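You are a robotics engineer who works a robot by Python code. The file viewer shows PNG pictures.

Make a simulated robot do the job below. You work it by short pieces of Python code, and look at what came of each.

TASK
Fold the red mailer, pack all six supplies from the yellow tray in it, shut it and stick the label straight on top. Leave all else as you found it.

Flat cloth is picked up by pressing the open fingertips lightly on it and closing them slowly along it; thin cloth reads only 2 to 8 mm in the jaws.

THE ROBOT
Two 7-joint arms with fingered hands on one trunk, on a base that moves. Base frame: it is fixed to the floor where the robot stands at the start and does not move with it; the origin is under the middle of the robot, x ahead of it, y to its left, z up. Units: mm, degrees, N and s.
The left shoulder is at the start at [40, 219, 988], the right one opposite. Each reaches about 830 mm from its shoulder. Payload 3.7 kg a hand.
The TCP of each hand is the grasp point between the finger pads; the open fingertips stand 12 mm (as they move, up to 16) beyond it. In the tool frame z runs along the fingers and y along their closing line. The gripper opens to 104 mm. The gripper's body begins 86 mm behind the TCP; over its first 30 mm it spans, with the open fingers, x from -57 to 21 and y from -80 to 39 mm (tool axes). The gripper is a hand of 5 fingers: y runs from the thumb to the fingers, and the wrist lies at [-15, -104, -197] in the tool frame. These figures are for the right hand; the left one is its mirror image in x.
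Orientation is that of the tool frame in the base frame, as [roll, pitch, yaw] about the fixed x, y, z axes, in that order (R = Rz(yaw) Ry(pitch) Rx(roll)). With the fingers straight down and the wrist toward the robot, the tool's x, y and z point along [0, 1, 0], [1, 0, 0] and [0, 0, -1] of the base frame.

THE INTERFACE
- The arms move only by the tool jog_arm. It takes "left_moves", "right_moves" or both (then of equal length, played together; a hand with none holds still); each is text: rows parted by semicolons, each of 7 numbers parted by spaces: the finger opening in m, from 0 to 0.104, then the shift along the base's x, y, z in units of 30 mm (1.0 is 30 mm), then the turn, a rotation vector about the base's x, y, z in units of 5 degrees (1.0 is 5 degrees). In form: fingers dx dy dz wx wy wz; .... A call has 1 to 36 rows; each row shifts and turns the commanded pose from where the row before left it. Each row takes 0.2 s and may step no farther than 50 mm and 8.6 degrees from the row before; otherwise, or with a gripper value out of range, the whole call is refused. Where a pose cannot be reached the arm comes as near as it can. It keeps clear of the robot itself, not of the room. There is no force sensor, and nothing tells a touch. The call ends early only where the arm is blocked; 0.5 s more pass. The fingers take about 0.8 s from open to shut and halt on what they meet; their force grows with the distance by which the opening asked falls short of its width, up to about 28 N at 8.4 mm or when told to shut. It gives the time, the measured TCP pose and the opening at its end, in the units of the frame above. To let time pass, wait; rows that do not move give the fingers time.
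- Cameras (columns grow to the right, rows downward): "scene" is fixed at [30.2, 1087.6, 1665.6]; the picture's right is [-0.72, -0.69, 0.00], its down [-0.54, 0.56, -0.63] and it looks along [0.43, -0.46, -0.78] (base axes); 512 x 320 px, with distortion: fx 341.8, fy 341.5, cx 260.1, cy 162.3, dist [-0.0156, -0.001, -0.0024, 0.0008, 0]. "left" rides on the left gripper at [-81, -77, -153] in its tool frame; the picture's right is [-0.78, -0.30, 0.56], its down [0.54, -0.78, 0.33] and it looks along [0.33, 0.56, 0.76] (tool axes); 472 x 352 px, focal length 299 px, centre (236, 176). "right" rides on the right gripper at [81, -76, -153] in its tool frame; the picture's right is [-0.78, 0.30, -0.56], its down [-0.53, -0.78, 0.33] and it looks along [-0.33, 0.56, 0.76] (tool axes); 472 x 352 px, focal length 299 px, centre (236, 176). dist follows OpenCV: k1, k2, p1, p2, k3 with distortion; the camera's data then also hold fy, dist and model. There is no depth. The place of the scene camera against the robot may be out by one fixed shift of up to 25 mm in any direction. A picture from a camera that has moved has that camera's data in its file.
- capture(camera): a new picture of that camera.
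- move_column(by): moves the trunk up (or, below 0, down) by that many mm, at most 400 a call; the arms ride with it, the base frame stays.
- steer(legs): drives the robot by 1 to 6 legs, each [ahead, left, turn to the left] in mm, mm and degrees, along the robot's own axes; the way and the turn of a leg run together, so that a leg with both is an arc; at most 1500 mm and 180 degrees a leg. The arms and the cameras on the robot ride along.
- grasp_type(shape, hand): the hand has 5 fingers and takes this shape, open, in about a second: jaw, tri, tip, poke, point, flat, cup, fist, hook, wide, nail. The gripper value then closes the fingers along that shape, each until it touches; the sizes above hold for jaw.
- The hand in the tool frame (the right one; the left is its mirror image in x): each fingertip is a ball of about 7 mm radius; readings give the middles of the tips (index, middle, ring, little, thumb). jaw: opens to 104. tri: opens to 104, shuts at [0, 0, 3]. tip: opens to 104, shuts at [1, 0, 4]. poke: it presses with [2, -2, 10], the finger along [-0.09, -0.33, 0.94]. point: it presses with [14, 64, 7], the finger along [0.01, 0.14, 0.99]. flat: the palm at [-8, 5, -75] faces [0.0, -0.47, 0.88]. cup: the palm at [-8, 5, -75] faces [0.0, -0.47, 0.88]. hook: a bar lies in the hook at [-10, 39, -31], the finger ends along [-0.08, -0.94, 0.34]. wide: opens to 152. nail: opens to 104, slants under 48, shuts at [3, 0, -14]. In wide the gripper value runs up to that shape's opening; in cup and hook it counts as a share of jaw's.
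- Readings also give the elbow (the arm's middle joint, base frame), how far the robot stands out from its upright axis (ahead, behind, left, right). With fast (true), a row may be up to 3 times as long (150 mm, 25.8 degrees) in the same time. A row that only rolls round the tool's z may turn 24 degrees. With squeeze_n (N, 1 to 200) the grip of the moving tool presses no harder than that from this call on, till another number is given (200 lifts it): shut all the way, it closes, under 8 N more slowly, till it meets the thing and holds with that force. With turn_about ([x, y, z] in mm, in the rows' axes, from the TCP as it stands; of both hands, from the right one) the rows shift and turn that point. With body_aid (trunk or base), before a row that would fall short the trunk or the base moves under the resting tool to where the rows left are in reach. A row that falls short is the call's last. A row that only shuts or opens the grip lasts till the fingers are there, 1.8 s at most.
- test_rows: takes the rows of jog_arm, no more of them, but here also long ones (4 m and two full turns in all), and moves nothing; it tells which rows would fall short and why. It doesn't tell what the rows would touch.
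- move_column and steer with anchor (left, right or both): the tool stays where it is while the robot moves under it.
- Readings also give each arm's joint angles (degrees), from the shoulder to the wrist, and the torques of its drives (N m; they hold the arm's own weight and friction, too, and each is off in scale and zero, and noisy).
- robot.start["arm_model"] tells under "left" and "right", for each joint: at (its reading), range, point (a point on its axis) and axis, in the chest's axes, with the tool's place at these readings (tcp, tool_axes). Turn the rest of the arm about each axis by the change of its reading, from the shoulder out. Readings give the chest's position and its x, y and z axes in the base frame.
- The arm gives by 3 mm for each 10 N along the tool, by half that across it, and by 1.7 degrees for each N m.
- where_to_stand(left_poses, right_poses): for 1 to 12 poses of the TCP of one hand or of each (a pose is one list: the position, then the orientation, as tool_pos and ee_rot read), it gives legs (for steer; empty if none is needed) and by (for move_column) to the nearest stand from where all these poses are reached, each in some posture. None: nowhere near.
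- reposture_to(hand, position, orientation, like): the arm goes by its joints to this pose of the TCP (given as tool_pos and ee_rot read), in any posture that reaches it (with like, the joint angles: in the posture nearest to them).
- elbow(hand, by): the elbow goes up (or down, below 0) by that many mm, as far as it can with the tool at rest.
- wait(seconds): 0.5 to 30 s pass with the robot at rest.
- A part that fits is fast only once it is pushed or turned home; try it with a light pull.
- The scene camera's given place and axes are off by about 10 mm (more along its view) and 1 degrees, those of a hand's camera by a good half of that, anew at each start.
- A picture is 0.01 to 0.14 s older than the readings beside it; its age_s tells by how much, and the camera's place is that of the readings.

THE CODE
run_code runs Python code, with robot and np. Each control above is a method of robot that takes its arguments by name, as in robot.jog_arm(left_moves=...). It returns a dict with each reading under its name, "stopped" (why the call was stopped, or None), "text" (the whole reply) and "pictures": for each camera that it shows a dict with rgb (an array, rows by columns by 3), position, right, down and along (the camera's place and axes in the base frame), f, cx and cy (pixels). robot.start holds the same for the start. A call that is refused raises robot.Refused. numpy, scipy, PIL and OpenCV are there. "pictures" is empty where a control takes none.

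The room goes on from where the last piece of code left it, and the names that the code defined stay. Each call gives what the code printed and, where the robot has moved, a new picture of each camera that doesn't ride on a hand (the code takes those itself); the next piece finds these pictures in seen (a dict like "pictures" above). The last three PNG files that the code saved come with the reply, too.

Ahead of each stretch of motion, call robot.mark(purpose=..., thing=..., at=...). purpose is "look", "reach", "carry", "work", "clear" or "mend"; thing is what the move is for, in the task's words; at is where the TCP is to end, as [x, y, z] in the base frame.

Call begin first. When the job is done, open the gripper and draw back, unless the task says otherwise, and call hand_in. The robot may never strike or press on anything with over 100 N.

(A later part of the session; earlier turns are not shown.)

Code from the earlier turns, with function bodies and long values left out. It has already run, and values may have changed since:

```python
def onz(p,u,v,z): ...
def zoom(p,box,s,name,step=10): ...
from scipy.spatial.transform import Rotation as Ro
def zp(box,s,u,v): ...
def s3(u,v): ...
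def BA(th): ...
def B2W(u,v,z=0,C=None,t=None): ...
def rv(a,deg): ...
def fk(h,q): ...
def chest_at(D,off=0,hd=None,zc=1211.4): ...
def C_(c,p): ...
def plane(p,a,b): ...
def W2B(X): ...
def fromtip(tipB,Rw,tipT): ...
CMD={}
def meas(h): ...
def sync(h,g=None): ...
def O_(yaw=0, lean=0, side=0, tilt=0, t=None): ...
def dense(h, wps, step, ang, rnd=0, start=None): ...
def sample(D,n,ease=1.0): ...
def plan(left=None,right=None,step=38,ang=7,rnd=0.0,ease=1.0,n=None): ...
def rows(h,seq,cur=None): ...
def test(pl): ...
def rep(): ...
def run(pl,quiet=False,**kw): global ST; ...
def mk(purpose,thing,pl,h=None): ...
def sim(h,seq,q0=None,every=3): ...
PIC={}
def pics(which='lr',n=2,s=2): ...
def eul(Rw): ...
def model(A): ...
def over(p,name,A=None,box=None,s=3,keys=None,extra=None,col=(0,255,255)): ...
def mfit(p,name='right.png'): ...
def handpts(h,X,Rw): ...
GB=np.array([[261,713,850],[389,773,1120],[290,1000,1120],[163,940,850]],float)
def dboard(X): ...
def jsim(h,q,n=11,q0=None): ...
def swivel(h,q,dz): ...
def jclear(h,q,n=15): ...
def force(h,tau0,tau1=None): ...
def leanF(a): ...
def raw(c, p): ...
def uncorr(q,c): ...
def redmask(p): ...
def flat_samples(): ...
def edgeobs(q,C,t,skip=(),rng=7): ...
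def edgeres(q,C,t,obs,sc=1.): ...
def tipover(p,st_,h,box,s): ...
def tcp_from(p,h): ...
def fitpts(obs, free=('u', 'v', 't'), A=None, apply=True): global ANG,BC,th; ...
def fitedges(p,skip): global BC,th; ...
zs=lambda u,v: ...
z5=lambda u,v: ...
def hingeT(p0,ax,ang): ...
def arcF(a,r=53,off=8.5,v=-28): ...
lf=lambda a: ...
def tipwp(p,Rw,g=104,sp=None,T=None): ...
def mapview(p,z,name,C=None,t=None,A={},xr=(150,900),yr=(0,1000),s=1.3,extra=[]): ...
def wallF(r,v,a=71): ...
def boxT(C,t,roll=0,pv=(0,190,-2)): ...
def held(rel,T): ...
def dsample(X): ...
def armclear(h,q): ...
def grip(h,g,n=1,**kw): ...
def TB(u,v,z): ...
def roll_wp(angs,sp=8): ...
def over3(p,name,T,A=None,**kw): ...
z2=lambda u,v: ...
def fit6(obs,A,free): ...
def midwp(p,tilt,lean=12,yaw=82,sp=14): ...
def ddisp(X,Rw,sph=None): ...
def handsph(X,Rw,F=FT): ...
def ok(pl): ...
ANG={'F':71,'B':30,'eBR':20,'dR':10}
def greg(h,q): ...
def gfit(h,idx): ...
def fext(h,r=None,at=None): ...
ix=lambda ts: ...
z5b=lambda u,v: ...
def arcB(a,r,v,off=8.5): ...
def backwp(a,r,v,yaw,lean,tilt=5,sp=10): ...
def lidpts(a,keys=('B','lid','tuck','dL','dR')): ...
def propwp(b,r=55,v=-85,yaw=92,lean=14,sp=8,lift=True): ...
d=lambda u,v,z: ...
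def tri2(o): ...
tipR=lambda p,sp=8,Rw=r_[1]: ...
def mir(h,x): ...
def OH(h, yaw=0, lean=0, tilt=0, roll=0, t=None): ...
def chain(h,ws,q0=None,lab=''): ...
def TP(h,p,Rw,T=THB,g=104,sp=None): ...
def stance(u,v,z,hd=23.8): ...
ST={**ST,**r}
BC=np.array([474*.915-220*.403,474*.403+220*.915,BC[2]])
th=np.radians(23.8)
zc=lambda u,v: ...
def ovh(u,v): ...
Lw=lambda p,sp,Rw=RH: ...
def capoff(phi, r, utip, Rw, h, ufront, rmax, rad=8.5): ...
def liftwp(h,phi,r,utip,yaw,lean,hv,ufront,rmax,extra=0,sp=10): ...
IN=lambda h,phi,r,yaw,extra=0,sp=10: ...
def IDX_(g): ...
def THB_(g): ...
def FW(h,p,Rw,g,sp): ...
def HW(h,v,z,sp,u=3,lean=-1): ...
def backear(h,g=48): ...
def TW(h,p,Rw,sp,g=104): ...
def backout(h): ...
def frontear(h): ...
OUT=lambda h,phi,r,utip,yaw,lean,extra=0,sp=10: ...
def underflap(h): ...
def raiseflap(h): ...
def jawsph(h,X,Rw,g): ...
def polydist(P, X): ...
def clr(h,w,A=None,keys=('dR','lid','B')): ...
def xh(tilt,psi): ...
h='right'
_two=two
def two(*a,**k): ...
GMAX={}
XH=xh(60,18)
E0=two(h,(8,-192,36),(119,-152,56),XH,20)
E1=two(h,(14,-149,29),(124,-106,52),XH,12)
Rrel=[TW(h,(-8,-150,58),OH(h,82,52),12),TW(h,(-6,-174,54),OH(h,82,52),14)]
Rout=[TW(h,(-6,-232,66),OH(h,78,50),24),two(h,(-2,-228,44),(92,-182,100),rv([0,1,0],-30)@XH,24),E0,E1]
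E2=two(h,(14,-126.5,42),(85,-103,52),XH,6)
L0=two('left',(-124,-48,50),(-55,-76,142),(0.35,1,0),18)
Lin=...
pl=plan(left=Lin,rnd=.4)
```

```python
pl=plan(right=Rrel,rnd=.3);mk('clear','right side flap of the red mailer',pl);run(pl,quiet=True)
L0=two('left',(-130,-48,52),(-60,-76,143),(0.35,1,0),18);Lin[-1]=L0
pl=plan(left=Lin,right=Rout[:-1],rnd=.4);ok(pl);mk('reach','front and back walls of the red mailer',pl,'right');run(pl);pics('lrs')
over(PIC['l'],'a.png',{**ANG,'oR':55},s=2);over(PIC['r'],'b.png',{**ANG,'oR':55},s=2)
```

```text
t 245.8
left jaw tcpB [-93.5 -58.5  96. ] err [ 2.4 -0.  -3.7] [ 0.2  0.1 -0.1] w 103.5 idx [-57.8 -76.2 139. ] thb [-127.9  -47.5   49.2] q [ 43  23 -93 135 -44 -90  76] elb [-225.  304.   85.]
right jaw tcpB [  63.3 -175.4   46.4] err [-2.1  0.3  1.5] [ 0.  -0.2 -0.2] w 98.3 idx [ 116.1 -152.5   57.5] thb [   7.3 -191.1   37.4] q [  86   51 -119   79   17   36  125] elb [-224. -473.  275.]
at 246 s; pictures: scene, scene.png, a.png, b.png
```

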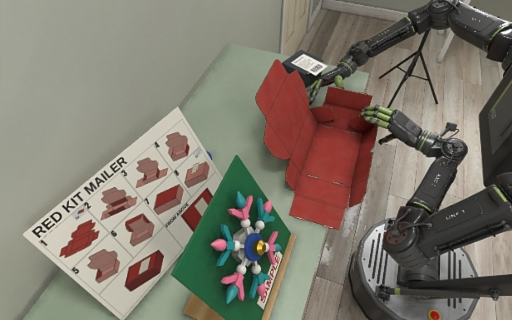

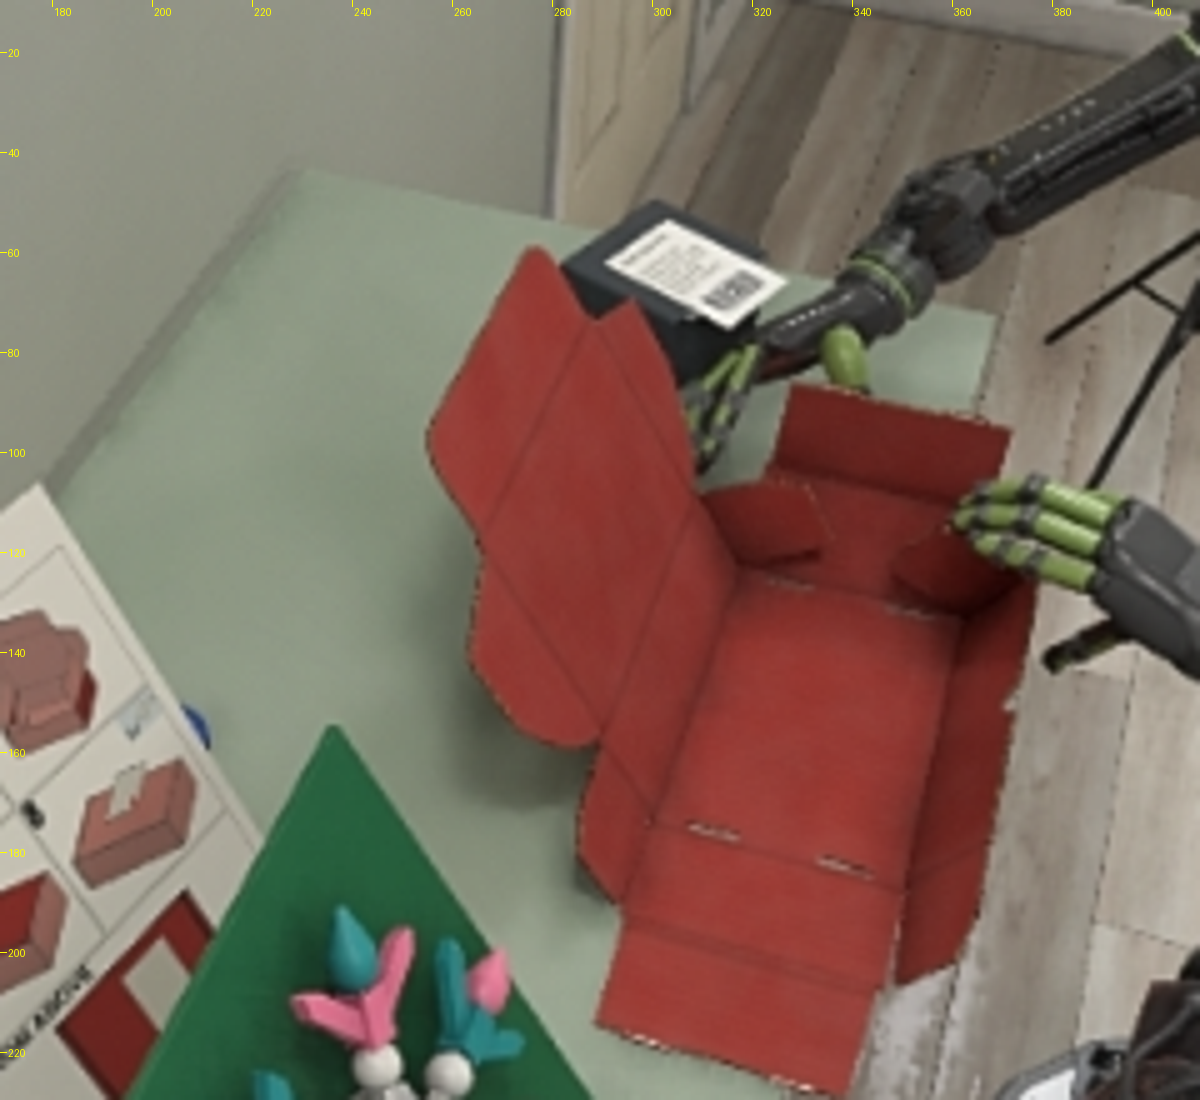

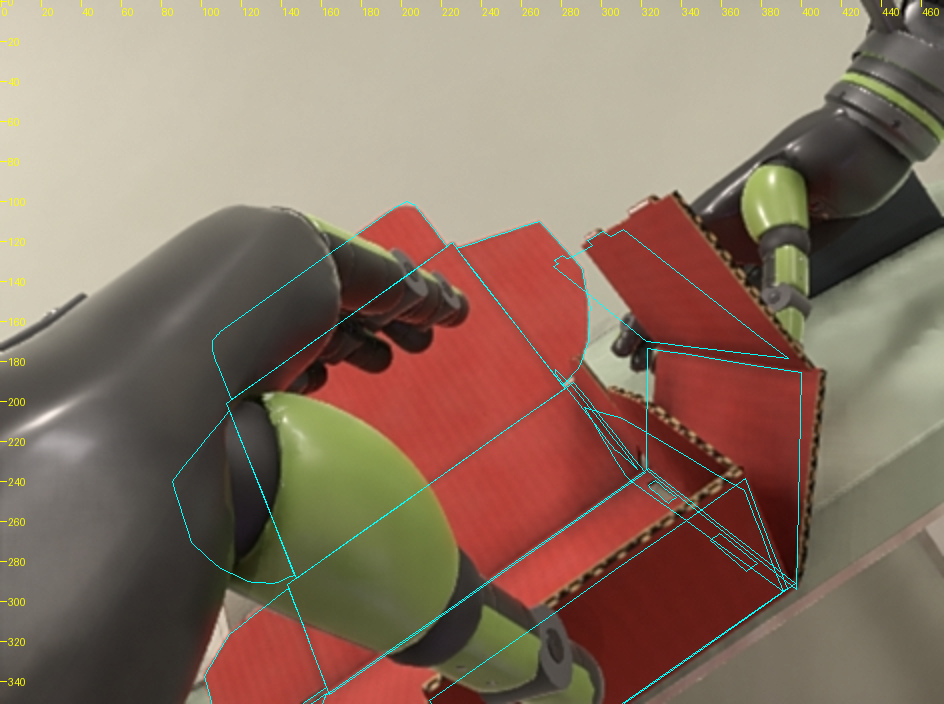

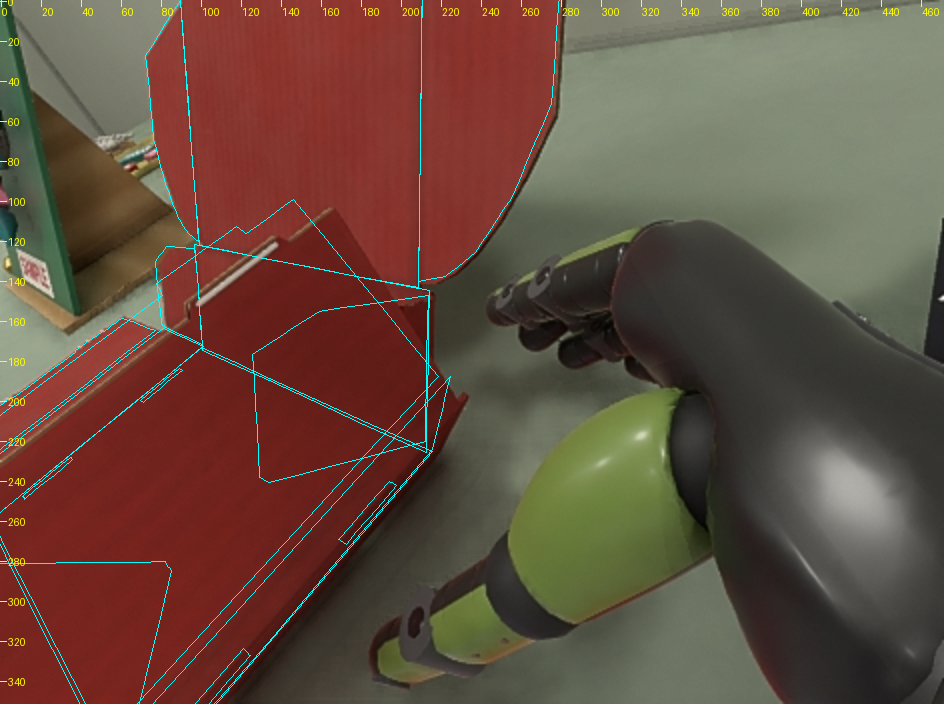

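```python
qr,qs,ql=PIC['r'],PIC['s'],PIC['l']
obs=[(ql,('iR',1),z2(674,193)),(ql,('oR',1),z2(822,370)),(ql,('F',1),z2(741,469)),(qr,('iR',10),z2(333,208)),(qr,('oR',2),z2(467,395)),(qs,('iR',10),zs(791,385)),(qs,('iR',1),zs(1011,431)),(qs,('iL',10),zs(596,1023)),(qs,('iL',1),zs(846,1092)),(qs,('tuck',2),zs(535,246)),(ql,('dR',5),z2(540,222)),(qr,('B',1),z2(432,293)),(qs,('eBR',2),zs(832,541)),(qs,('eFR',2),zs(891,572))]
fitpts(obs,free=('u','v','t','B','F','oR','iR','eBR','eFR'),A={**ANG,'oR':48,'eBR':92});rep()
```

```text
{'u': np.float64(-0.6), 'v': np.float64(-1.3), 't': np.float64(-0.3), 'B': np.float64(56.4), 'F': np.float64(60.0), 'oR': np.float64(50.3), 'iR': np.float64(20.3), 'eBR': np.float64(91.5), 'eFR': np.float64(100.3)} res [ 0.5  1.5  1.3  0.9 -0.1  0.2  0.1 -0.6 -0.9 -2.   0.4 -0.5  0.8 -0.1
  0.4 -0.6  0.8  0.5 -0.3 -1.3  1.5 -0.4  0.3 -0.4  0.6  0.2 -1.  -0. ]
pose [344.4 400.8 853.6] 24.24
left jaw tcpB [-92.7 -57.6  96. ] err [ 2.4 -0.  -3.7] [ 0.2  0.1 -0.1] w 103.5 idx [-56.9 -75.1 139. ] thb [-127.2  -46.8   49.2] q [ 43  23 -93 135 -44 -90  76] elb [-226.  304.   85.]
right jaw tcpB [  64.7 -173.8   46.4] err [-2.1  0.3  1.5] [ 0.  -0.2 -0.2] w 98.3 idx [ 117.4 -150.7   57.5] thb [   8.8 -189.7   37.4] q [  86   51 -119   79   17   36  125] elb [-221. -472.  275.]
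at 246 s; pictures: none, as the robot has not moved
```

```python
XL=(0.35,1,0)
pl=plan(right=[two('right',(15,-152,25),(126,-105,52),XH,13)],left=[two('left',(-124,-48,54),(-54,-77,146),XL,5)]);ok(pl);mk('reach','back corner of the red mailer',pl,'right');run(pl,quiet=True)
pl=plan(right=[two('right',(15,-148,27),(112,-102,53),XH,7),two('right',(15,-139,36),(98,-102,54),XH,7),two('right',(15,-126,42),(84,-102,53),XH,7)],
        left=[two('left',(-85,-48,54),(-15,-78,146),XL,7)],rnd=.3);ok(pl);mk('work','walls of the red mailer',pl,'right');run(pl);print(fext('left'),fext('right'));pics('lrs')
```

```text
t 249.2
left jaw tcpB [-50.8 -58.5  99.7] err [ 0.1  1.  -2.5] [-0.1  0.2  0. ] w 103.5 idx [-15.4 -76.8 142.7] thb [-85.5 -47.5  51.9] q [ 47  25 -89 131 -38 -83  79] elb [-208.  315.  102.]
right jaw tcpB [  49.8 -117.3   46.6] err [-1.4  0.5  0.2] [ 0.1  0.2 -0.2] w 46.9 idx [  76.6 -102.6   52.4] thb [  28.4 -122.6   44.4] q [  86   49 -117   89   19   23  125] elb [-217. -467.  276.]
[-0.72278538  0.3614391   0.45361066] [ 0.07377811  1.66474527 -0.67233482]
at 250 s; pictures: scene, left.png, right.png, scene.png
```

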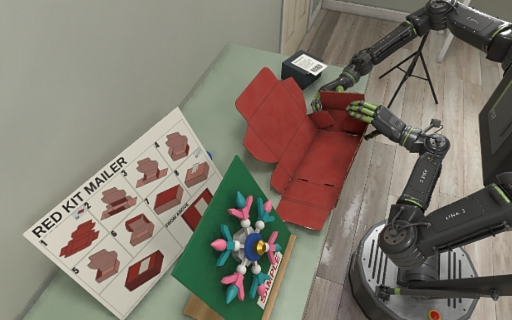

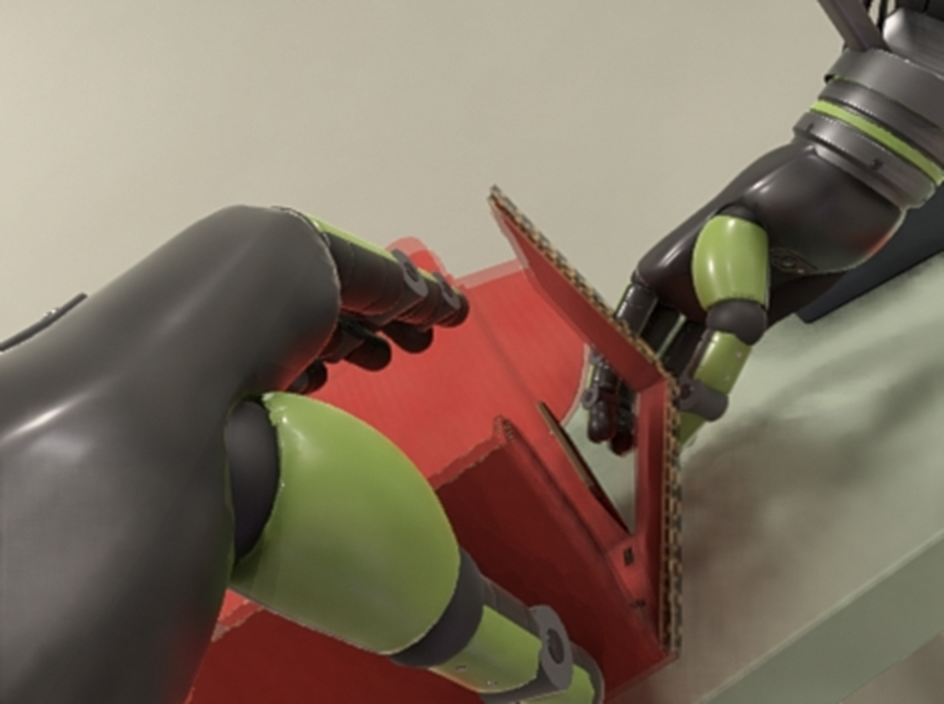

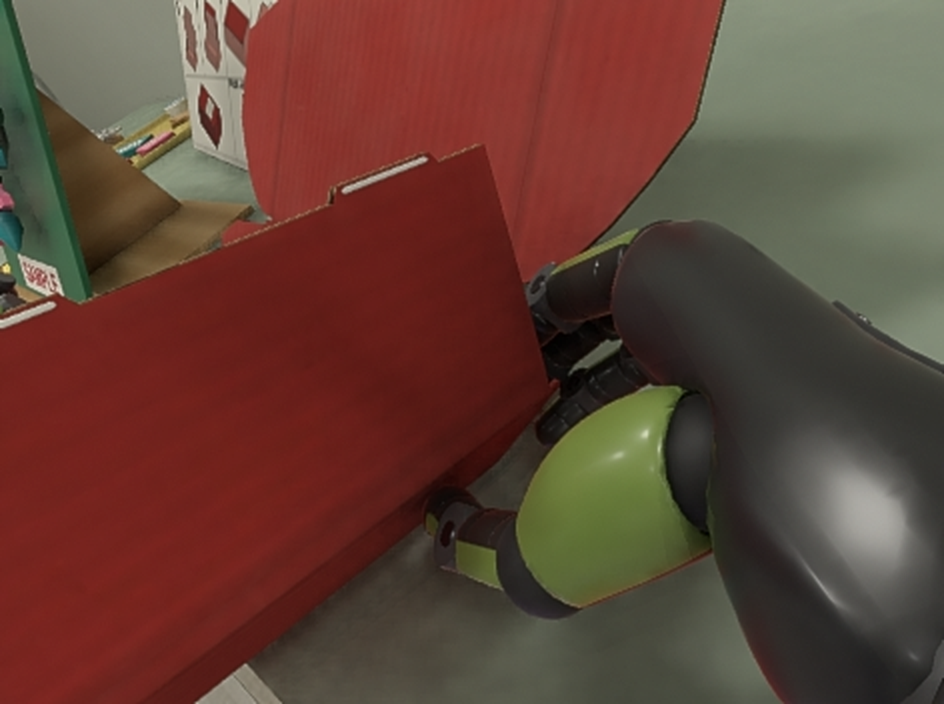

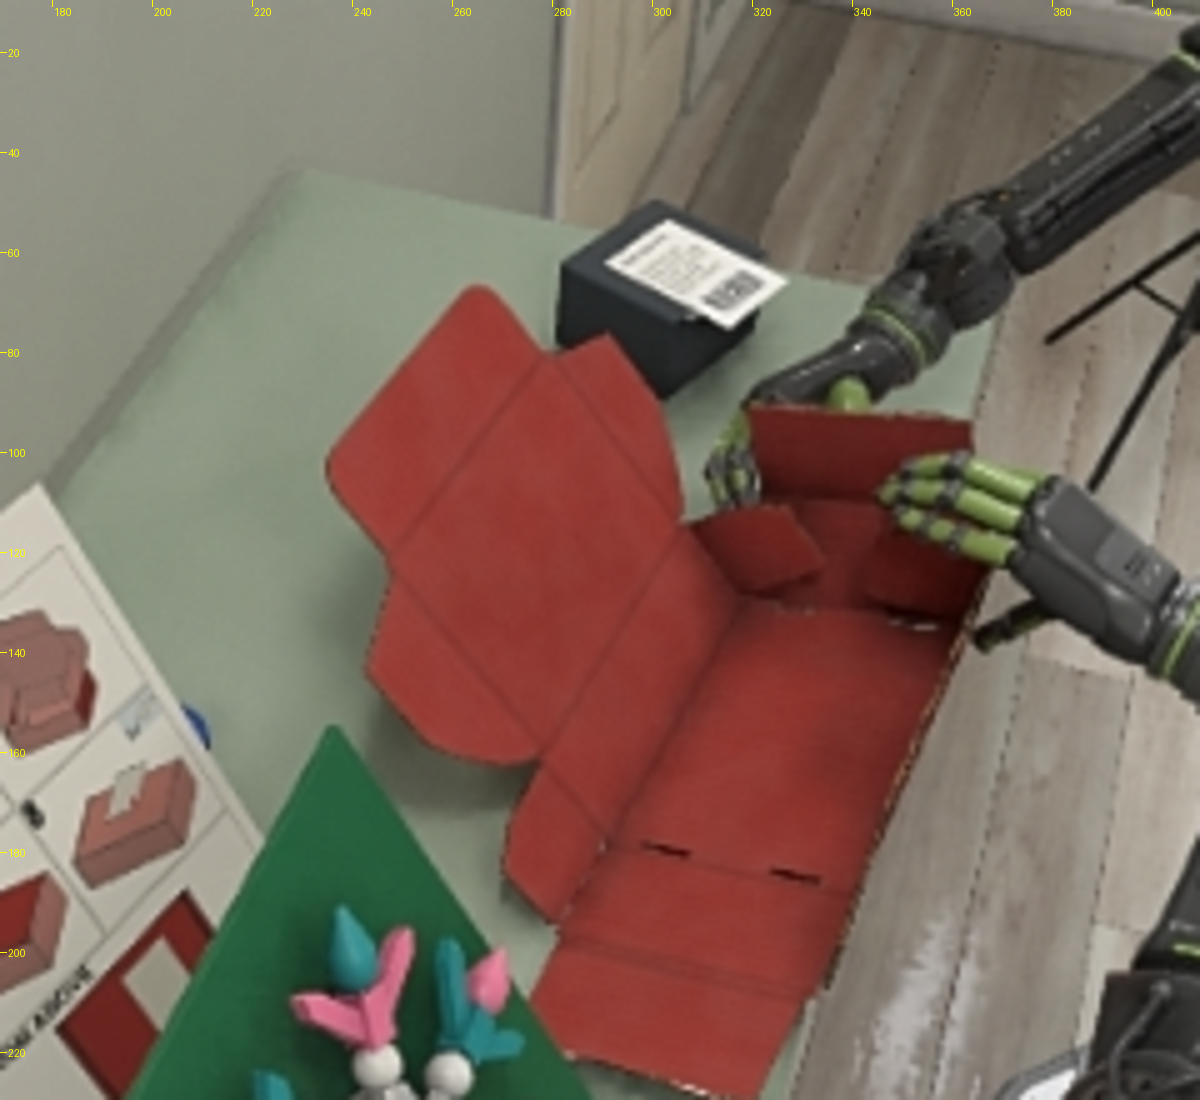

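```python
ST={**ST,**robot.wait(seconds=0.5)};rep();print(CMD['right'][2]);pics('lrs');zoom(PIC['s'],(220,50,390,250),5,'scene.png',20)
```

```text
left jaw tcpB [-50.4 -58.2  99.9] err [ 0.5  1.3 -2.3] [-0.1  0.2  0. ] w 103.5 idx [-15.  -76.5 142.9] thb [-84.6 -46.9  53.2] q [ 47  25 -89 131 -37 -83  79] elb [-211.  314.  101.]
right jaw tcpB [  50.1 -117.5   46.8] err [-1.1  0.2  0.4] [ 0.1  0.2 -0.2] w 46.5 idx [  78.7 -102.6   52.7] thb [  20.5 -123.6   42.5] q [  86   49 -117   89   19   23  125] elb [-217. -467.  276.]
58.62744053679987
at 251 s; pictures: scene, left.png, right.png, scene.png
```

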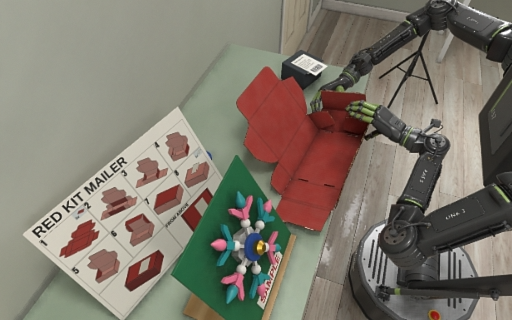

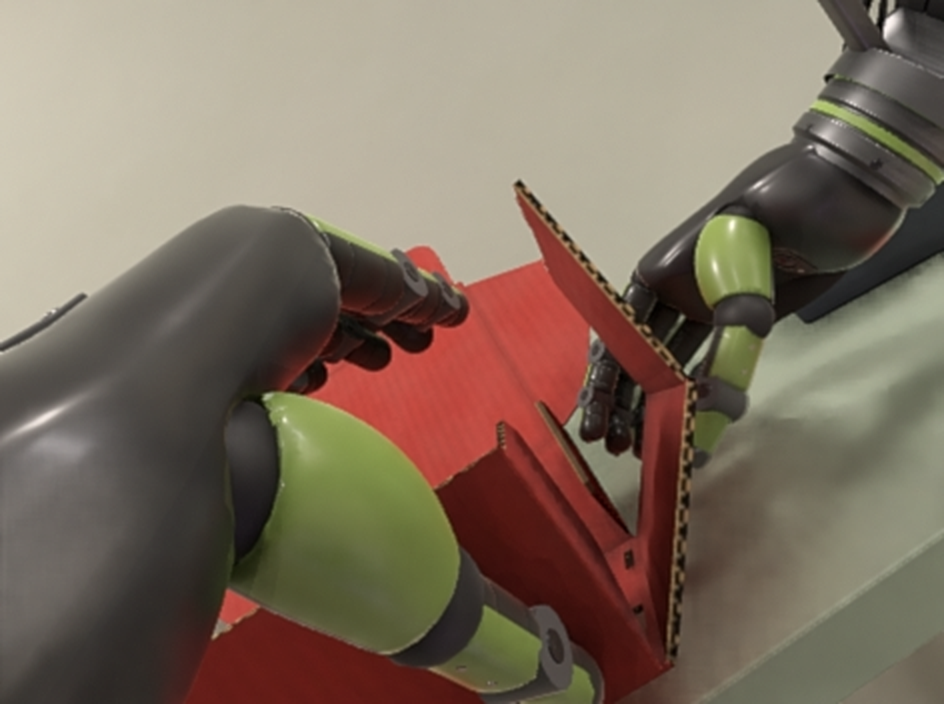

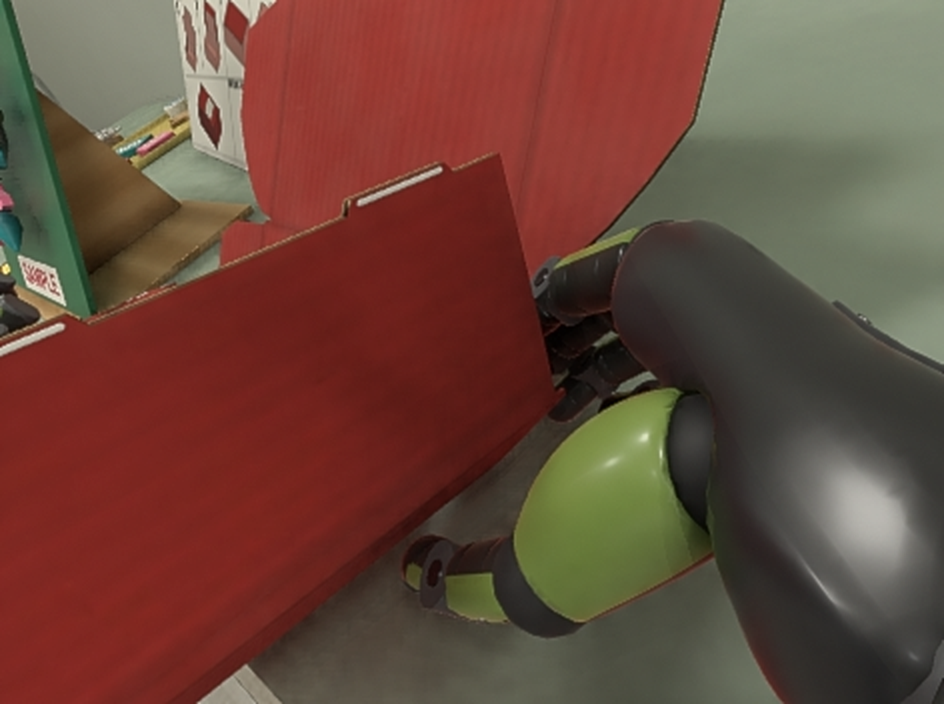

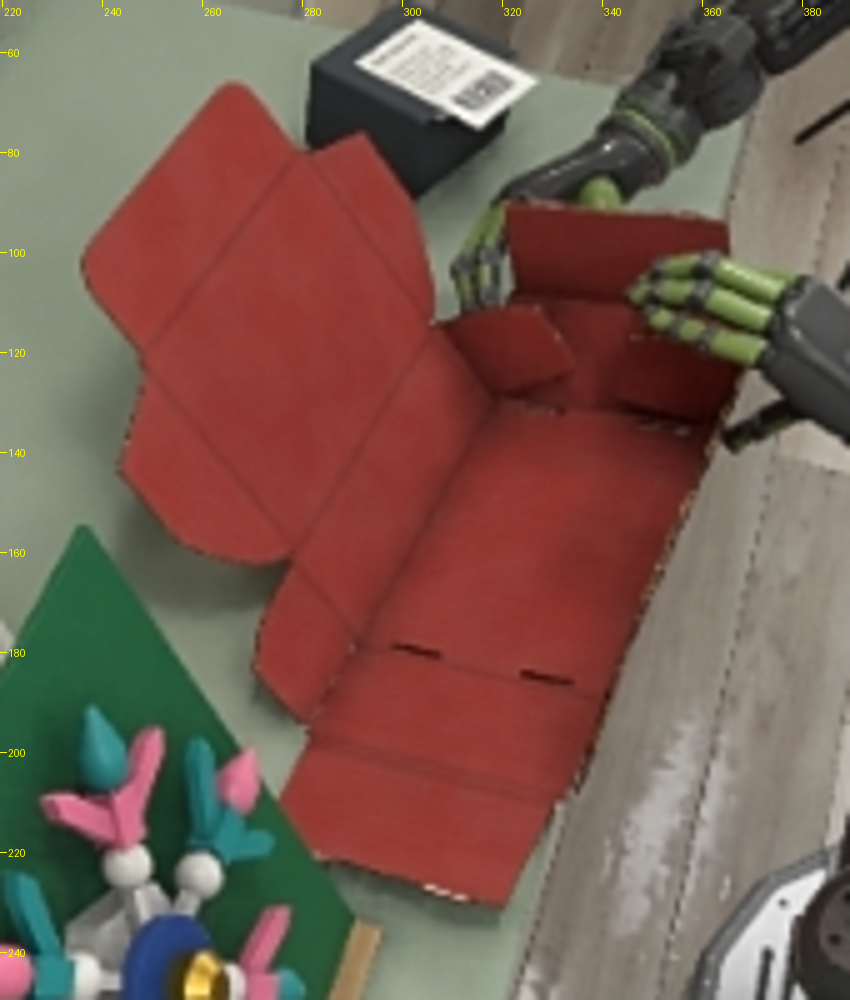

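```python
qr,qs,ql=PIC['r'],PIC['s'],PIC['l'];zd=lambda u,v:zp((220,50),5,u,v)
obs=[(ql,('iR',1),z2(517,183)),(ql,('oR',1),z2(692,383)),(ql,('F',1),z2(503,445)),(ql,('base',0),z2(672,664)),(qr,('iR',10),z2(498,154)),(qr,('oR',2),z2(565,391)),(qs,('iR',10),zd(506,203)),(qs,('iR',1),zd(728,223)),(qs,('iL',1),zd(501,906)),(qs,('tuck',2),zd(233,82)),(qs,('dR',5),zd(362,132)),(ql,('dR',5),z2(541,260)),(qs,('lid',0),zd(433,322)),(qs,('lid',2),zd(143,362)),(qs,('dL',5),zd(118,468)),(qs,('eBL',2),zd(305,724)),(qs,('eBL',3),zd(252,668)),(qs,('slL0',0),zd(441,657)),(qs,('slL1',1),zd(520,673)),(qs,('base',2),zd(358,645)),(qs,('eBR',2),zd(575,365)),(qs,('eFR',2),zd(620,398)),(qr,('dR',4),z2(696,122))]
T6,A6=fit6(obs,{**ANG,'F':85,'B':48,'oR':65},('B','F','oR','iR','eBR','eFR','lid'))
print(T6[0],np.degrees(Ro.from_matrix(BA(th).T@T6[1]).as_rotvec()))
```

```text
[ 9.3 37.2 18.3  0.5 15.3 -8.  59.1 80.5 49.9 19.8 91.4 88.7  3.2] [ 0.5  1.1 -0.4 -0.4 -0.3 -0.3  0.2  0.4  0.3  1.6 -1.5 -0.6  0.1  0.2
  0.2 -0.2  0.1  0.3  0.2 -0.8  0.5  0.3  6.7 -0.9 -0.1  1.3 -1.2  0.5
 -0.1  1.6  0.1 -0.1  0.6  0.5  0.5 -1.   0.7 -0.7  0.4 -0.2 -0.2 -0.1
 -1.5 -0.4  0.4 -2.6  0.2 -0.1 -0.3 -0.  -0.  -0.2  0.1]
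[337.57258894 438.54918023 871.88652671] [ 0.54519209 15.33314532 -8.01529232]
at 251 s; pictures: none, as the robot has not moved
```

```python
M=model(A6);Wd=lambda X:T6[0]+X@T6[1].T
print(Wd(M['iL'][[0,1,10,11]]).round(),GB.round())
print('dist to board',dboard(np.linspace(*Wd(M['iL'][[1,10]]),20)))
# pose after it settles about the back crease
pb=Wd(np.array([76.5,0,-3.]));vv=T6[1][:,1];th1=np.arctan2(vv[1],vv[0])-np.pi/2;C1=pb-BA(th1)@np.array([76.5,0,-3.]);C1[2]=BC[2];print(C1,np.degrees(th1))
X=C1+M['iL'][[1,10]]@BA(th1).T;print(X.round(),dboard(np.linspace(*X,20)))
print(onz(qs,*zd(381,932),862).round(),onz(qs,*zd(360,923),862).round())
print('front wall',[W2B(p).round() for p in Wd(M['F'][[0,1,4]])])
```

```text
[[215. 606. 890.]
 [198. 673. 888.]
 [329. 711. 851.]
 [351. 645. 851.]] [[ 261.  713.  850.]
 [ 389.  773. 1120.]
 [ 290. 1000. 1120.]
 [ 163.  940.  850.]]
dist to board 22.06141845031867
[334.26072403 437.36255284 853.55243067] 16.24598217620606
[[192. 671. 854.]
 [328. 711. 854.]] 21.15001760474831
[241. 715. 862.] [252. 719. 862.]
front wall [array([-79., -65.,  38.]), array([-71., -66., 108.]), array([-57.,  47.,  96.])]
at 251 s; pictures: none, as the robot has not moved
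```

```python
c=CMD['left'];r_=CMD['right']
pl=plan(left=[(c[0]+d(-14,2,-12),None,104,6),(c[0]+d(-42,6,-14),None,104,8)],right=[(r_[0]+d(-4,-14,0),None,104,8)],rnd=.3)
ok(pl);mk('mend','red mailer blank',pl,'left');run(pl)
BC,th=C1.copy(),th1;ANG.update(F=71,B=58,oR=50,iR=20,eBR=91,eFR=92)
pics('lrs');zoom(PIC['s'],(220,50,390,250),5,'scene.png',20)
```

```text
t 252.6
left jaw tcpB [-92.3 -53.5  88.3] err [ 0.6 -0.   0.1] [-0.1  0.2 -0.1] w 103.5 idx [-56.9 -71.8 131.4] thb [-126.5  -42.2   41.6] q [ 43  25 -94 135 -45 -88  78] elb [-230.  314.   80.]
right jaw tcpB [  44.3 -129.8   47.4] err [-2.9  1.9  1. ] [ 0.1  0.2 -0.2] w 100.2 idx [  99.1 -108.5   55.3] thb [ -13.2 -144.2   41.1] q [  86   51 -118   89   19   24  125] elb [-221. -478.  277.]
at 253 s; pictures: scene, left.png, right.png, scene.png
```

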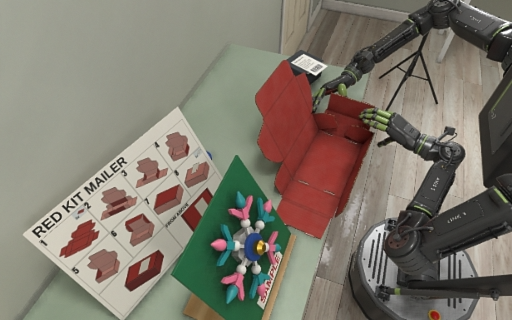

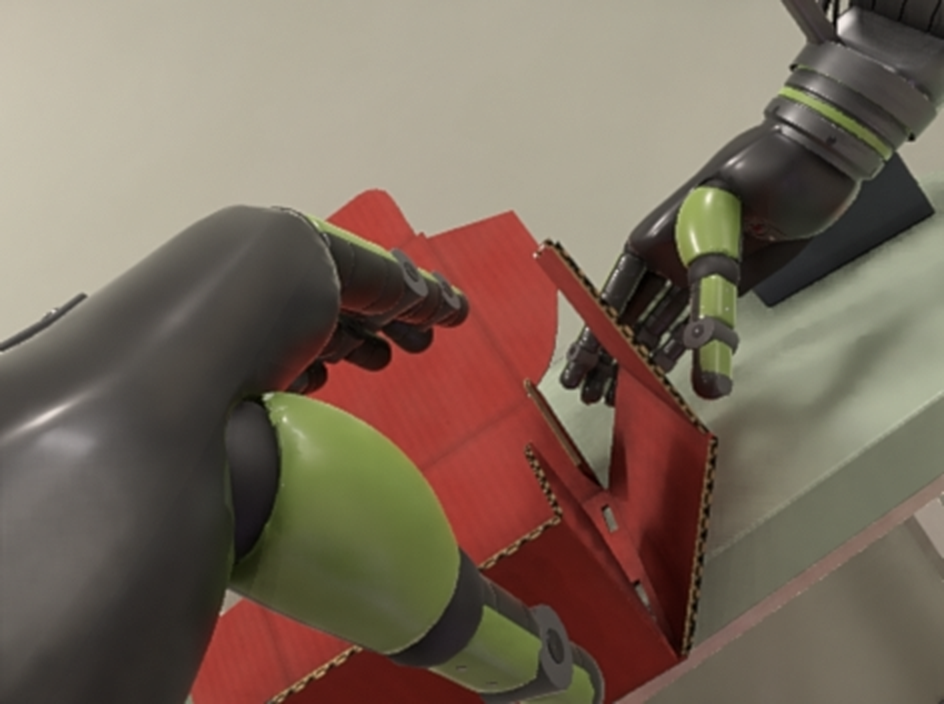

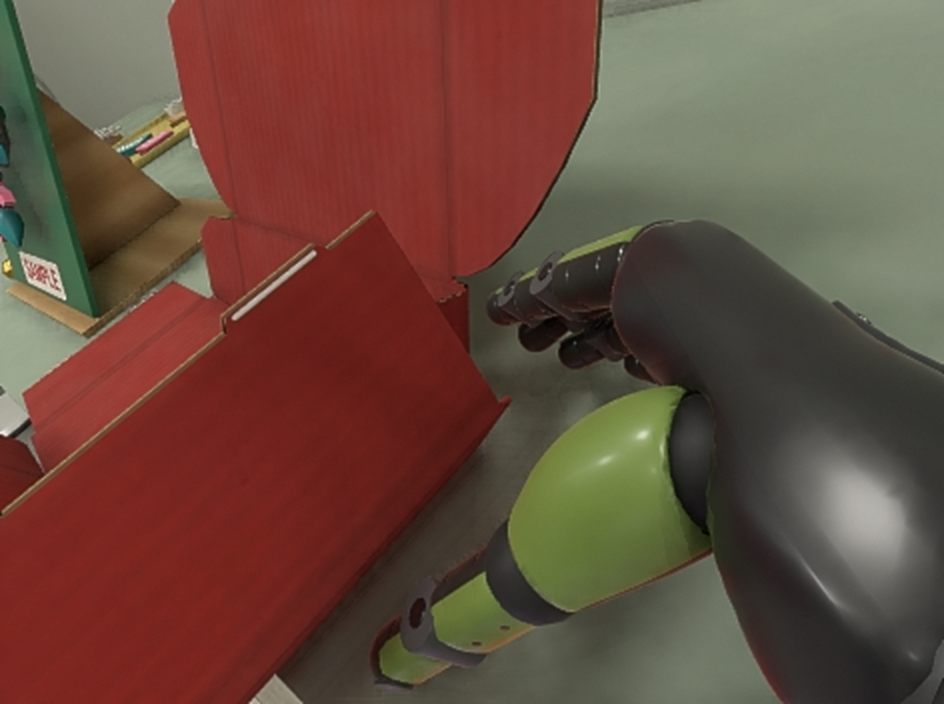

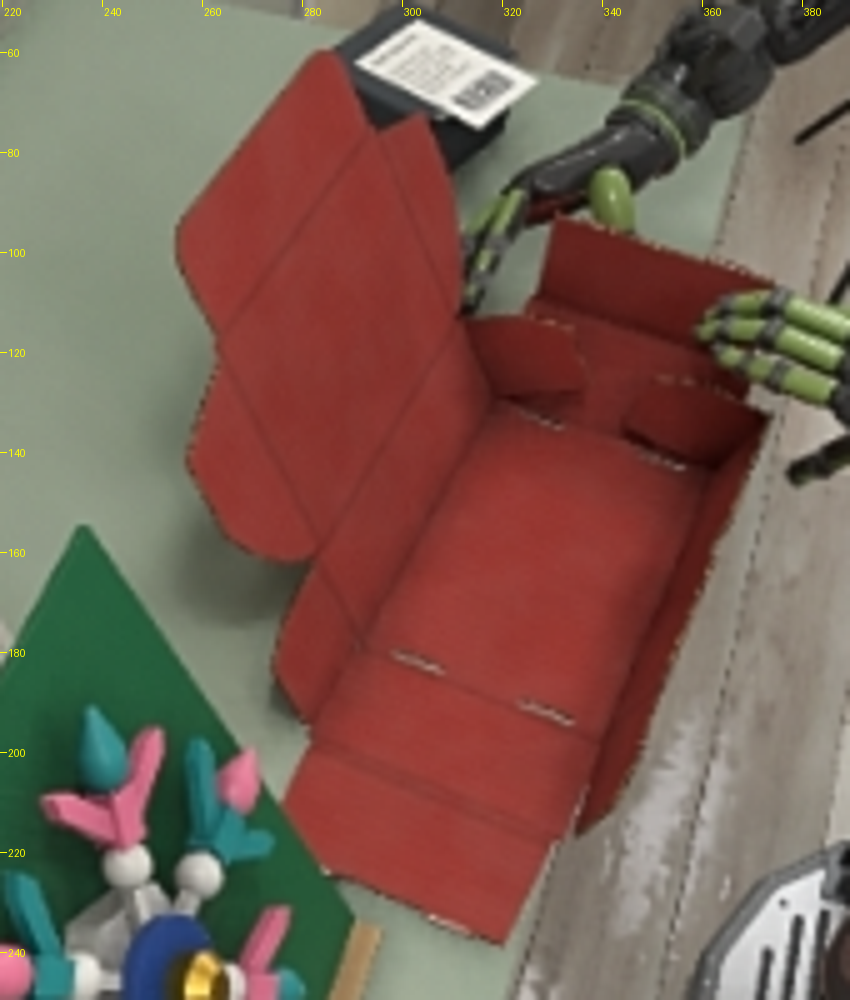

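```python
qr,qs,ql=PIC['r'],PIC['s'],PIC['l']
obs=[(ql,('iR',1),z2(549,242)),(ql,('oR',1),z2(714,436)),(ql,('F',1),z2(557,521)),(ql,('base',0),z2(683,657)),(qr,('iR',10),z2(372,211)),(qr,('oR',2),z2(510,399)),(qs,('iR',10),zd(555,217)),(qs,('iL',1),zd(503,944)),(qs,('tuck',2),zd(325,50)),(qs,('dR',5),zd(424,114)),(ql,('dR',5),z2(514,211)),(qs,('lid',0),zd(459,314)),(qs,('lid',2),zd(217,342)),(qs,('eBL',2),zd(308,724)),(qs,('slL0',0),zd(444,673)),(qs,('slL1',1),zd(520,703)),(qs,('base',2),zd(362,648)),(qs,('eBR',2),zd(590,388)),(qs,('eFR',2),zd(624,430)),(qr,('dR',4),z2(597,97)),(qs,('F',1),zd(771,413)),(qr,('B',1),z2(466,291)),(qr,('iL',10),z2(173,281))]
fitpts(obs,free=('u','v','t','B','F','oR','iR','eBR','eFR','lid'));rep()
print('nC',0.915*BC[0]+0.403*BC[1],[ovh(*p) for p in((-76,-117),(-76,0),(-76,117),(-71,264))]);print(W2B(np.array([243,710,850.])),W2B(np.array([261,713,850.])),W2B(np.array([578.5,205.8,927])))
```

```text
{'u': np.float64(-0.1), 'v': np.float64(0.8), 't': np.float64(0.0), 'B': np.float64(59.0), 'F': np.float64(72.8), 'oR': np.float64(49.6), 'iR': np.float64(20.0), 'eBR': np.float64(92.8), 'eFR': np.float64(100.4), 'lid': np.float64(1.9)} res [ 4.1  2.  -0.1  2.4  1.  -0.4  0.4  0.1 -0.4  0.7 -3.5 -1.5  0.9 -0.3
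  0.  -0.1 -0.4 -1.6 -0.  -0.2  2.  -0.5 -0.5  1.7 -1.5  0.1  0.2 -0.4
  0.3 -1.6  0.9 -1.3 -0.2 -1.   0.   0.  -0.7 -0.1 -0.9 -3.7  0.6  0.4
  0.2 -4.   0.7 -0. ]
pose [334.  438.1 853.6] 16.26
left jaw tcpB [ -84.4 -104.5   88.3] err [0.6 0.1 0.1] [-0.2  0.2 -0.1] w 103.5 idx [ -46.9 -117.7  131.4] thb [-119.9  -98.1   41.6] q [ 43  25 -94 135 -45 -88  78] elb [-272.  240.   80.]
right jaw tcpB [  61.4 -161.2   47.4] err [-3.1  1.5  1. ] [ 0.1  0.2 -0.2] w 100.2 idx [ 112.7 -132.4   55.3] thb [   6.4 -183.4   41.1] q [  86   51 -118   89   19   24  125] elb [-153. -542.  277.]
nC 482.15806319098675 [np.float64(39.5), np.float64(24.2), np.float64(8.9), np.float64(-15.3)]
[-11.21803084 286.50155618  -3.55243067] [  6.901944   284.34134507  -3.55243067] [ 169.67923561 -291.47255137   73.44756933]
at 253 s; pictures: none, as the robot has not moved
```

```python
c=CMD['left']
Lin=[(c[0]+d(-4,12,52),OH('left',30,50),104,26),(B2W(-18,5,128),OH('left',90,52),104,30)]
pl=plan(left=Lin,rnd=.5);test(pl);q=sim('left',pl['left']);print(armclear('left',q),[clr('left',w,None,('F','iR'))['F'] for w in pl['left']])
ok(pl);mk('reach','base of the red mailer',pl);run(pl)
r=robot.grasp_type(shape='wide',hand='left');ST={**ST,**r};print(np.round(ST['left_fingertips'],1),ST['left_grip_width']);CMD['left'][2]=152;GMAX['left']=152;rep();pics('ls')
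```

```text
TEST 13 every row is in reach
left fingertips at the last pose, as now bent (base frame): [[320.0, 401.0, 1024.0], [336.0, 404.0, 1025.0], [351.0, 411.0, 1028.0], [361.0, 432.0, 1033.0], [305.0, 472.0, 933.0]]
   0 [ 33  28 -83 137 -45 -76  70] e0 elb [-311.  248.   60.] wr [-294.  -34.  141.]
   3 [ 36  44 -67 143 -17 -47  64] e0 elb [-332.  323.  113.] wr [-256.   49.  185.]
   6 [ 48  58 -70 128   1  -6  63] e0 elb [-344.  373.  186.] wr [-178.  132.  179.]
   9 [ 66  56 -84 106  -3  32  74] e0 elb [-310.  373.  228.] wr [-85. 193. 172.]
   12 [ 66  47 -78  83 -12  62  81] e0 elb [-268.  342.  213.] wr [ -3. 225. 167.]
107 [19, 15, 20, 21, 15, 12, 15, 21, 32, 40, 51, 62, 68]
t 256.3
left jaw tcpB [-16.    7.2 127.9] err [ 2.   2.2 -0.1] [-0.   0.3  0.1] w 103.6 idx [-21.7 -31.4 171.7] thb [-16.5  42.2  80.5] q [ 55  43 -59  83 -27  65  92] elb [-278.  332.  170.]
right jaw tcpB [  61.5 -159.4   47.5] err [-3.   3.3  1.1] [ 0.  -0.  -0.2] w 100.2 idx [ 112.8 -130.6   55.6] thb [   6.6 -181.7   41. ] q [  86   51 -118   90   19   24  125] elb [-155. -540.  278.]
[[ -5.6  81.9 -13.1]
 [ 11.   83.  -11.9]
 [ 26.7  82.1 -15.8]
 [ 44.8  76.6 -36.1]
 [  0.2 -82.3 -14.1]] 150.7
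left wide tcpB [-15.9   6.7 128. ] err [2.1 1.7 0. ] [-0.   0.2  0.1] w 150.7 idx [-21.2 -33.4 200.7] thb [-16.1  68.5  71.9] q [ 55  43 -59  83 -27  65  92] elb [-279.  330.  172.]
right jaw tcpB [  61.5 -159.4   47.5] err [-3.   3.3  1.1] [ 0.  -0.  -0.2] w 100.2 idx [ 112.8 -130.6   55.6] thb [   6.6 -181.7   41. ] q [  86   51 -118   90   19   24  125] elb [-155. -540.  278.]
at 257 s; pictures: scene, left.png, scene.png
```

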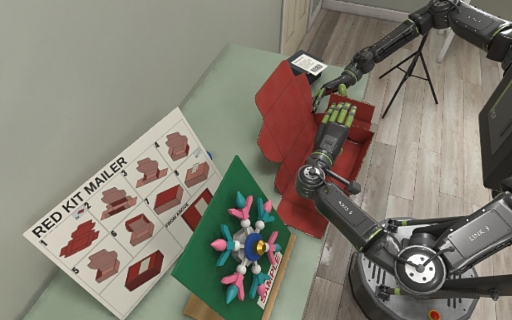

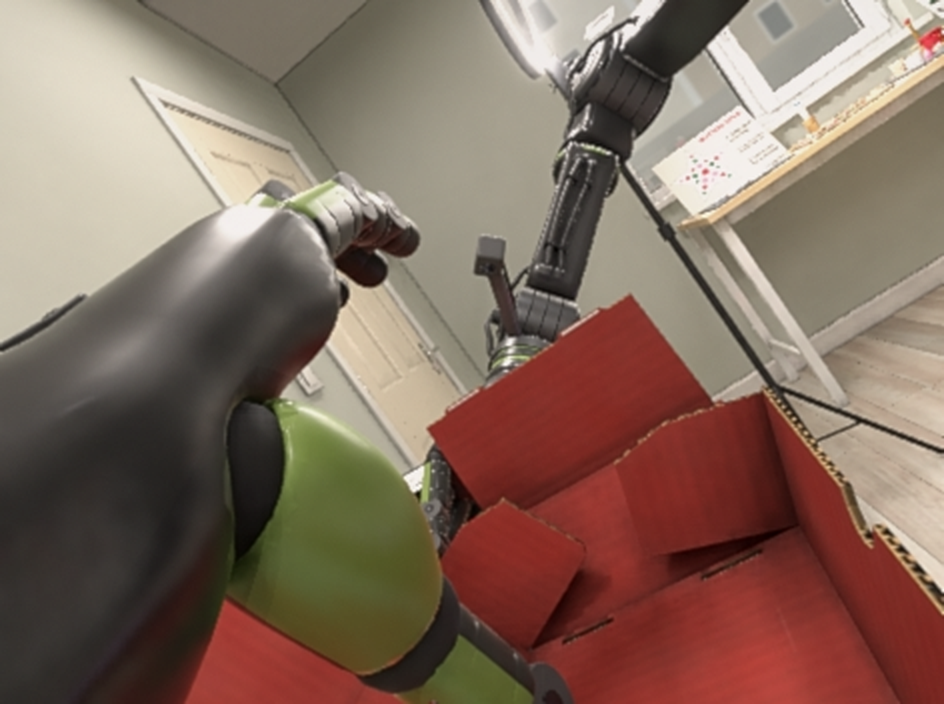

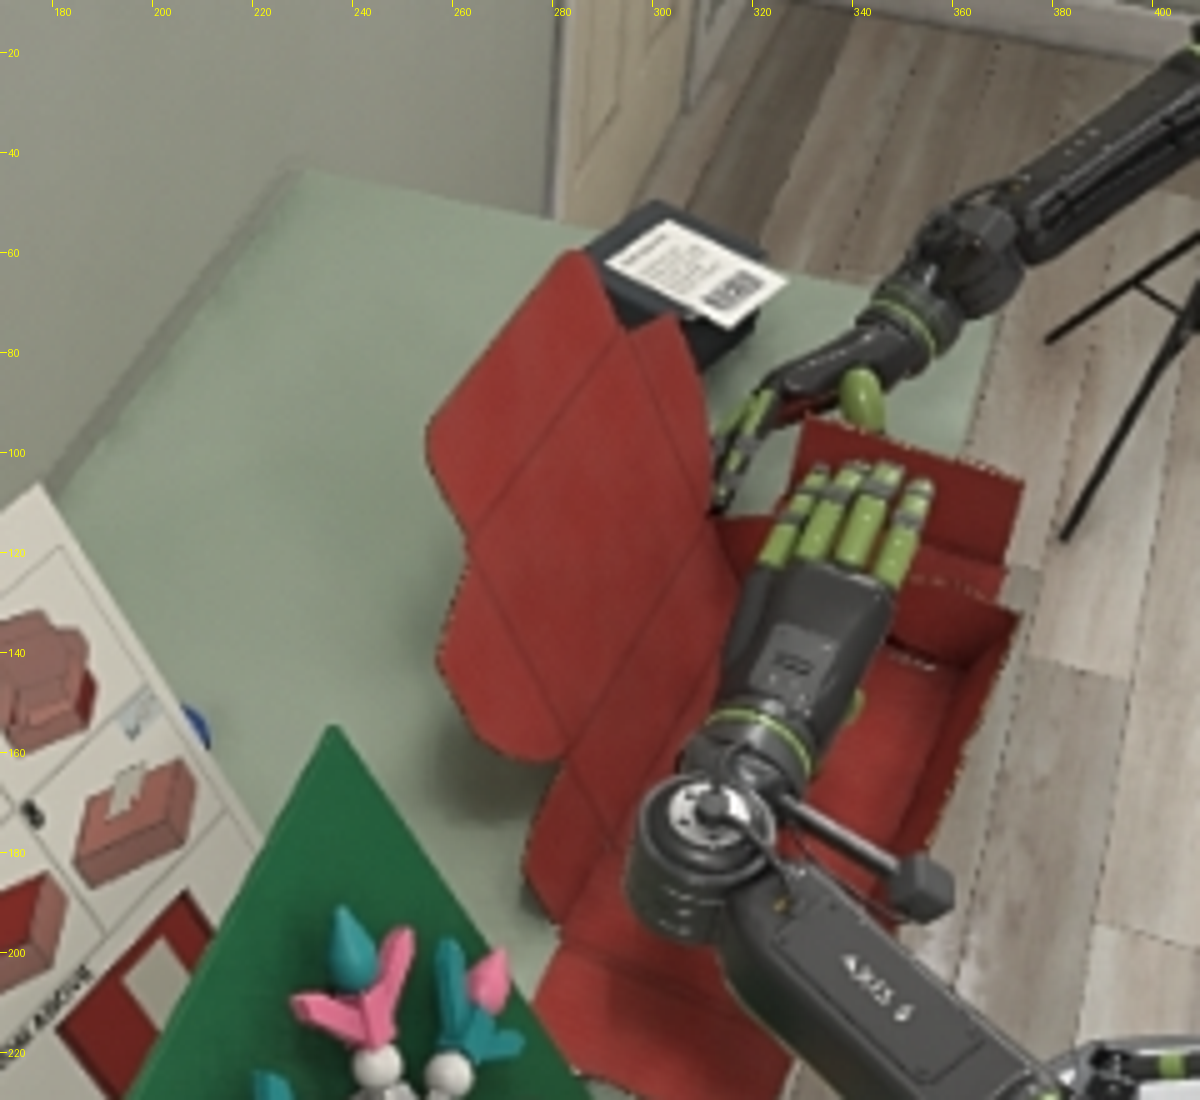

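```python
def zw(g): return -16.5*max(0,(g-104)/48)**1.3
_IDX,_THB=IDX_,THB_
def IDX_(g): return np.array([6,7+g/2,3.5+zw(g)])
def THB_(g): return np.array([0,-8-g/2,2.5+zw(g)])
def Lth(T,lean,g,sp,yaw=90,tilt=0): Rw=OH('left',yaw,lean,tilt);return (B2W(*T)-Rw@THB_(g),Rw,g,sp)
pl=plan(left=[Lth((-18,24,26),56,152,22),Lth((-18,22,-1),56,152,8)],rnd=.3);test(pl);q=sim('left',pl['left']);print(armclear('left',q),clr('left',pl['left'][-1],None,('F','eFL','eBL','oL','B','dL')))
XH=xh(62,24)
ER=[two('right',(18,-168,30),(122,-115,53),XH,14),two('right',(21,-151,25),(122,-97,52),XH,10),two('right',(21,-148,27),(110,-97,53),XH,7),two('right',(21,-139,36),(97,-98,54),XH,7),two('right',(21,-127,43),(85,-99,53),XH,7)]
for w,A in zip(ER,({},{},{'B':68},{'B':79,'oR':70},{'B':90,'oR':90})): print(round(w[2]),clr('right',w,A,('dR','B','oR')))
test(plan(right=ER,rnd=.3))
```

```text
TEST 7 every row is in reach
left fingertips at the last pose, as now bent (base frame): [[330.0, 364.0, 989.0], [347.0, 367.0, 989.0], [361.0, 375.0, 990.0], [373.0, 399.0, 996.0], [310.0, 455.0, 852.0]]
   0 [ 55  43 -61  82 -25  65  89] e0 elb [-275.  326.  168.] wr [ -3. 218. 156.]
   3 [ 51  38 -64  78 -23  63  82] e0 elb [-268.  305.  145.] wr [ -3. 187. 104.]
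   6 [ 50  37 -65  76 -22  64  79] e0 elb [-267.  300.  140.] wr [ -3. 185.  84.]
115 {'disp': 258, 'tab': -16, 'F': 4, 'eFL': -1, 'eBL': 68, 'oL': 41, 'B': 72, 'dL': 78}
104 {'disp': 58, 'tab': 15, 'dR': 2, 'B': 3, 'oR': 10}
103 {'disp': 59, 'tab': 14, 'dR': -4, 'B': 3, 'oR': 0}
91 {'disp': 62, 'tab': 15, 'dR': 1, 'B': 3, 'oR': -4}
73 {'disp': 73, 'tab': 16, 'dR': 6, 'B': 2, 'oR': -1}
55 {'disp': 94, 'tab': 14, 'dR': 10, 'B': 1, 'oR': 1}
TEST 8 every row is in reach
right fingertips at the last pose, as now bent (base frame): [[461.0, 381.0, 909.0], [466.0, 376.0, 894.0], [474.0, 368.0, 881.0], [487.0, 347.0, 876.0], [368.0, 307.0, 896.0]]
at 257 s; pictures: scene
```

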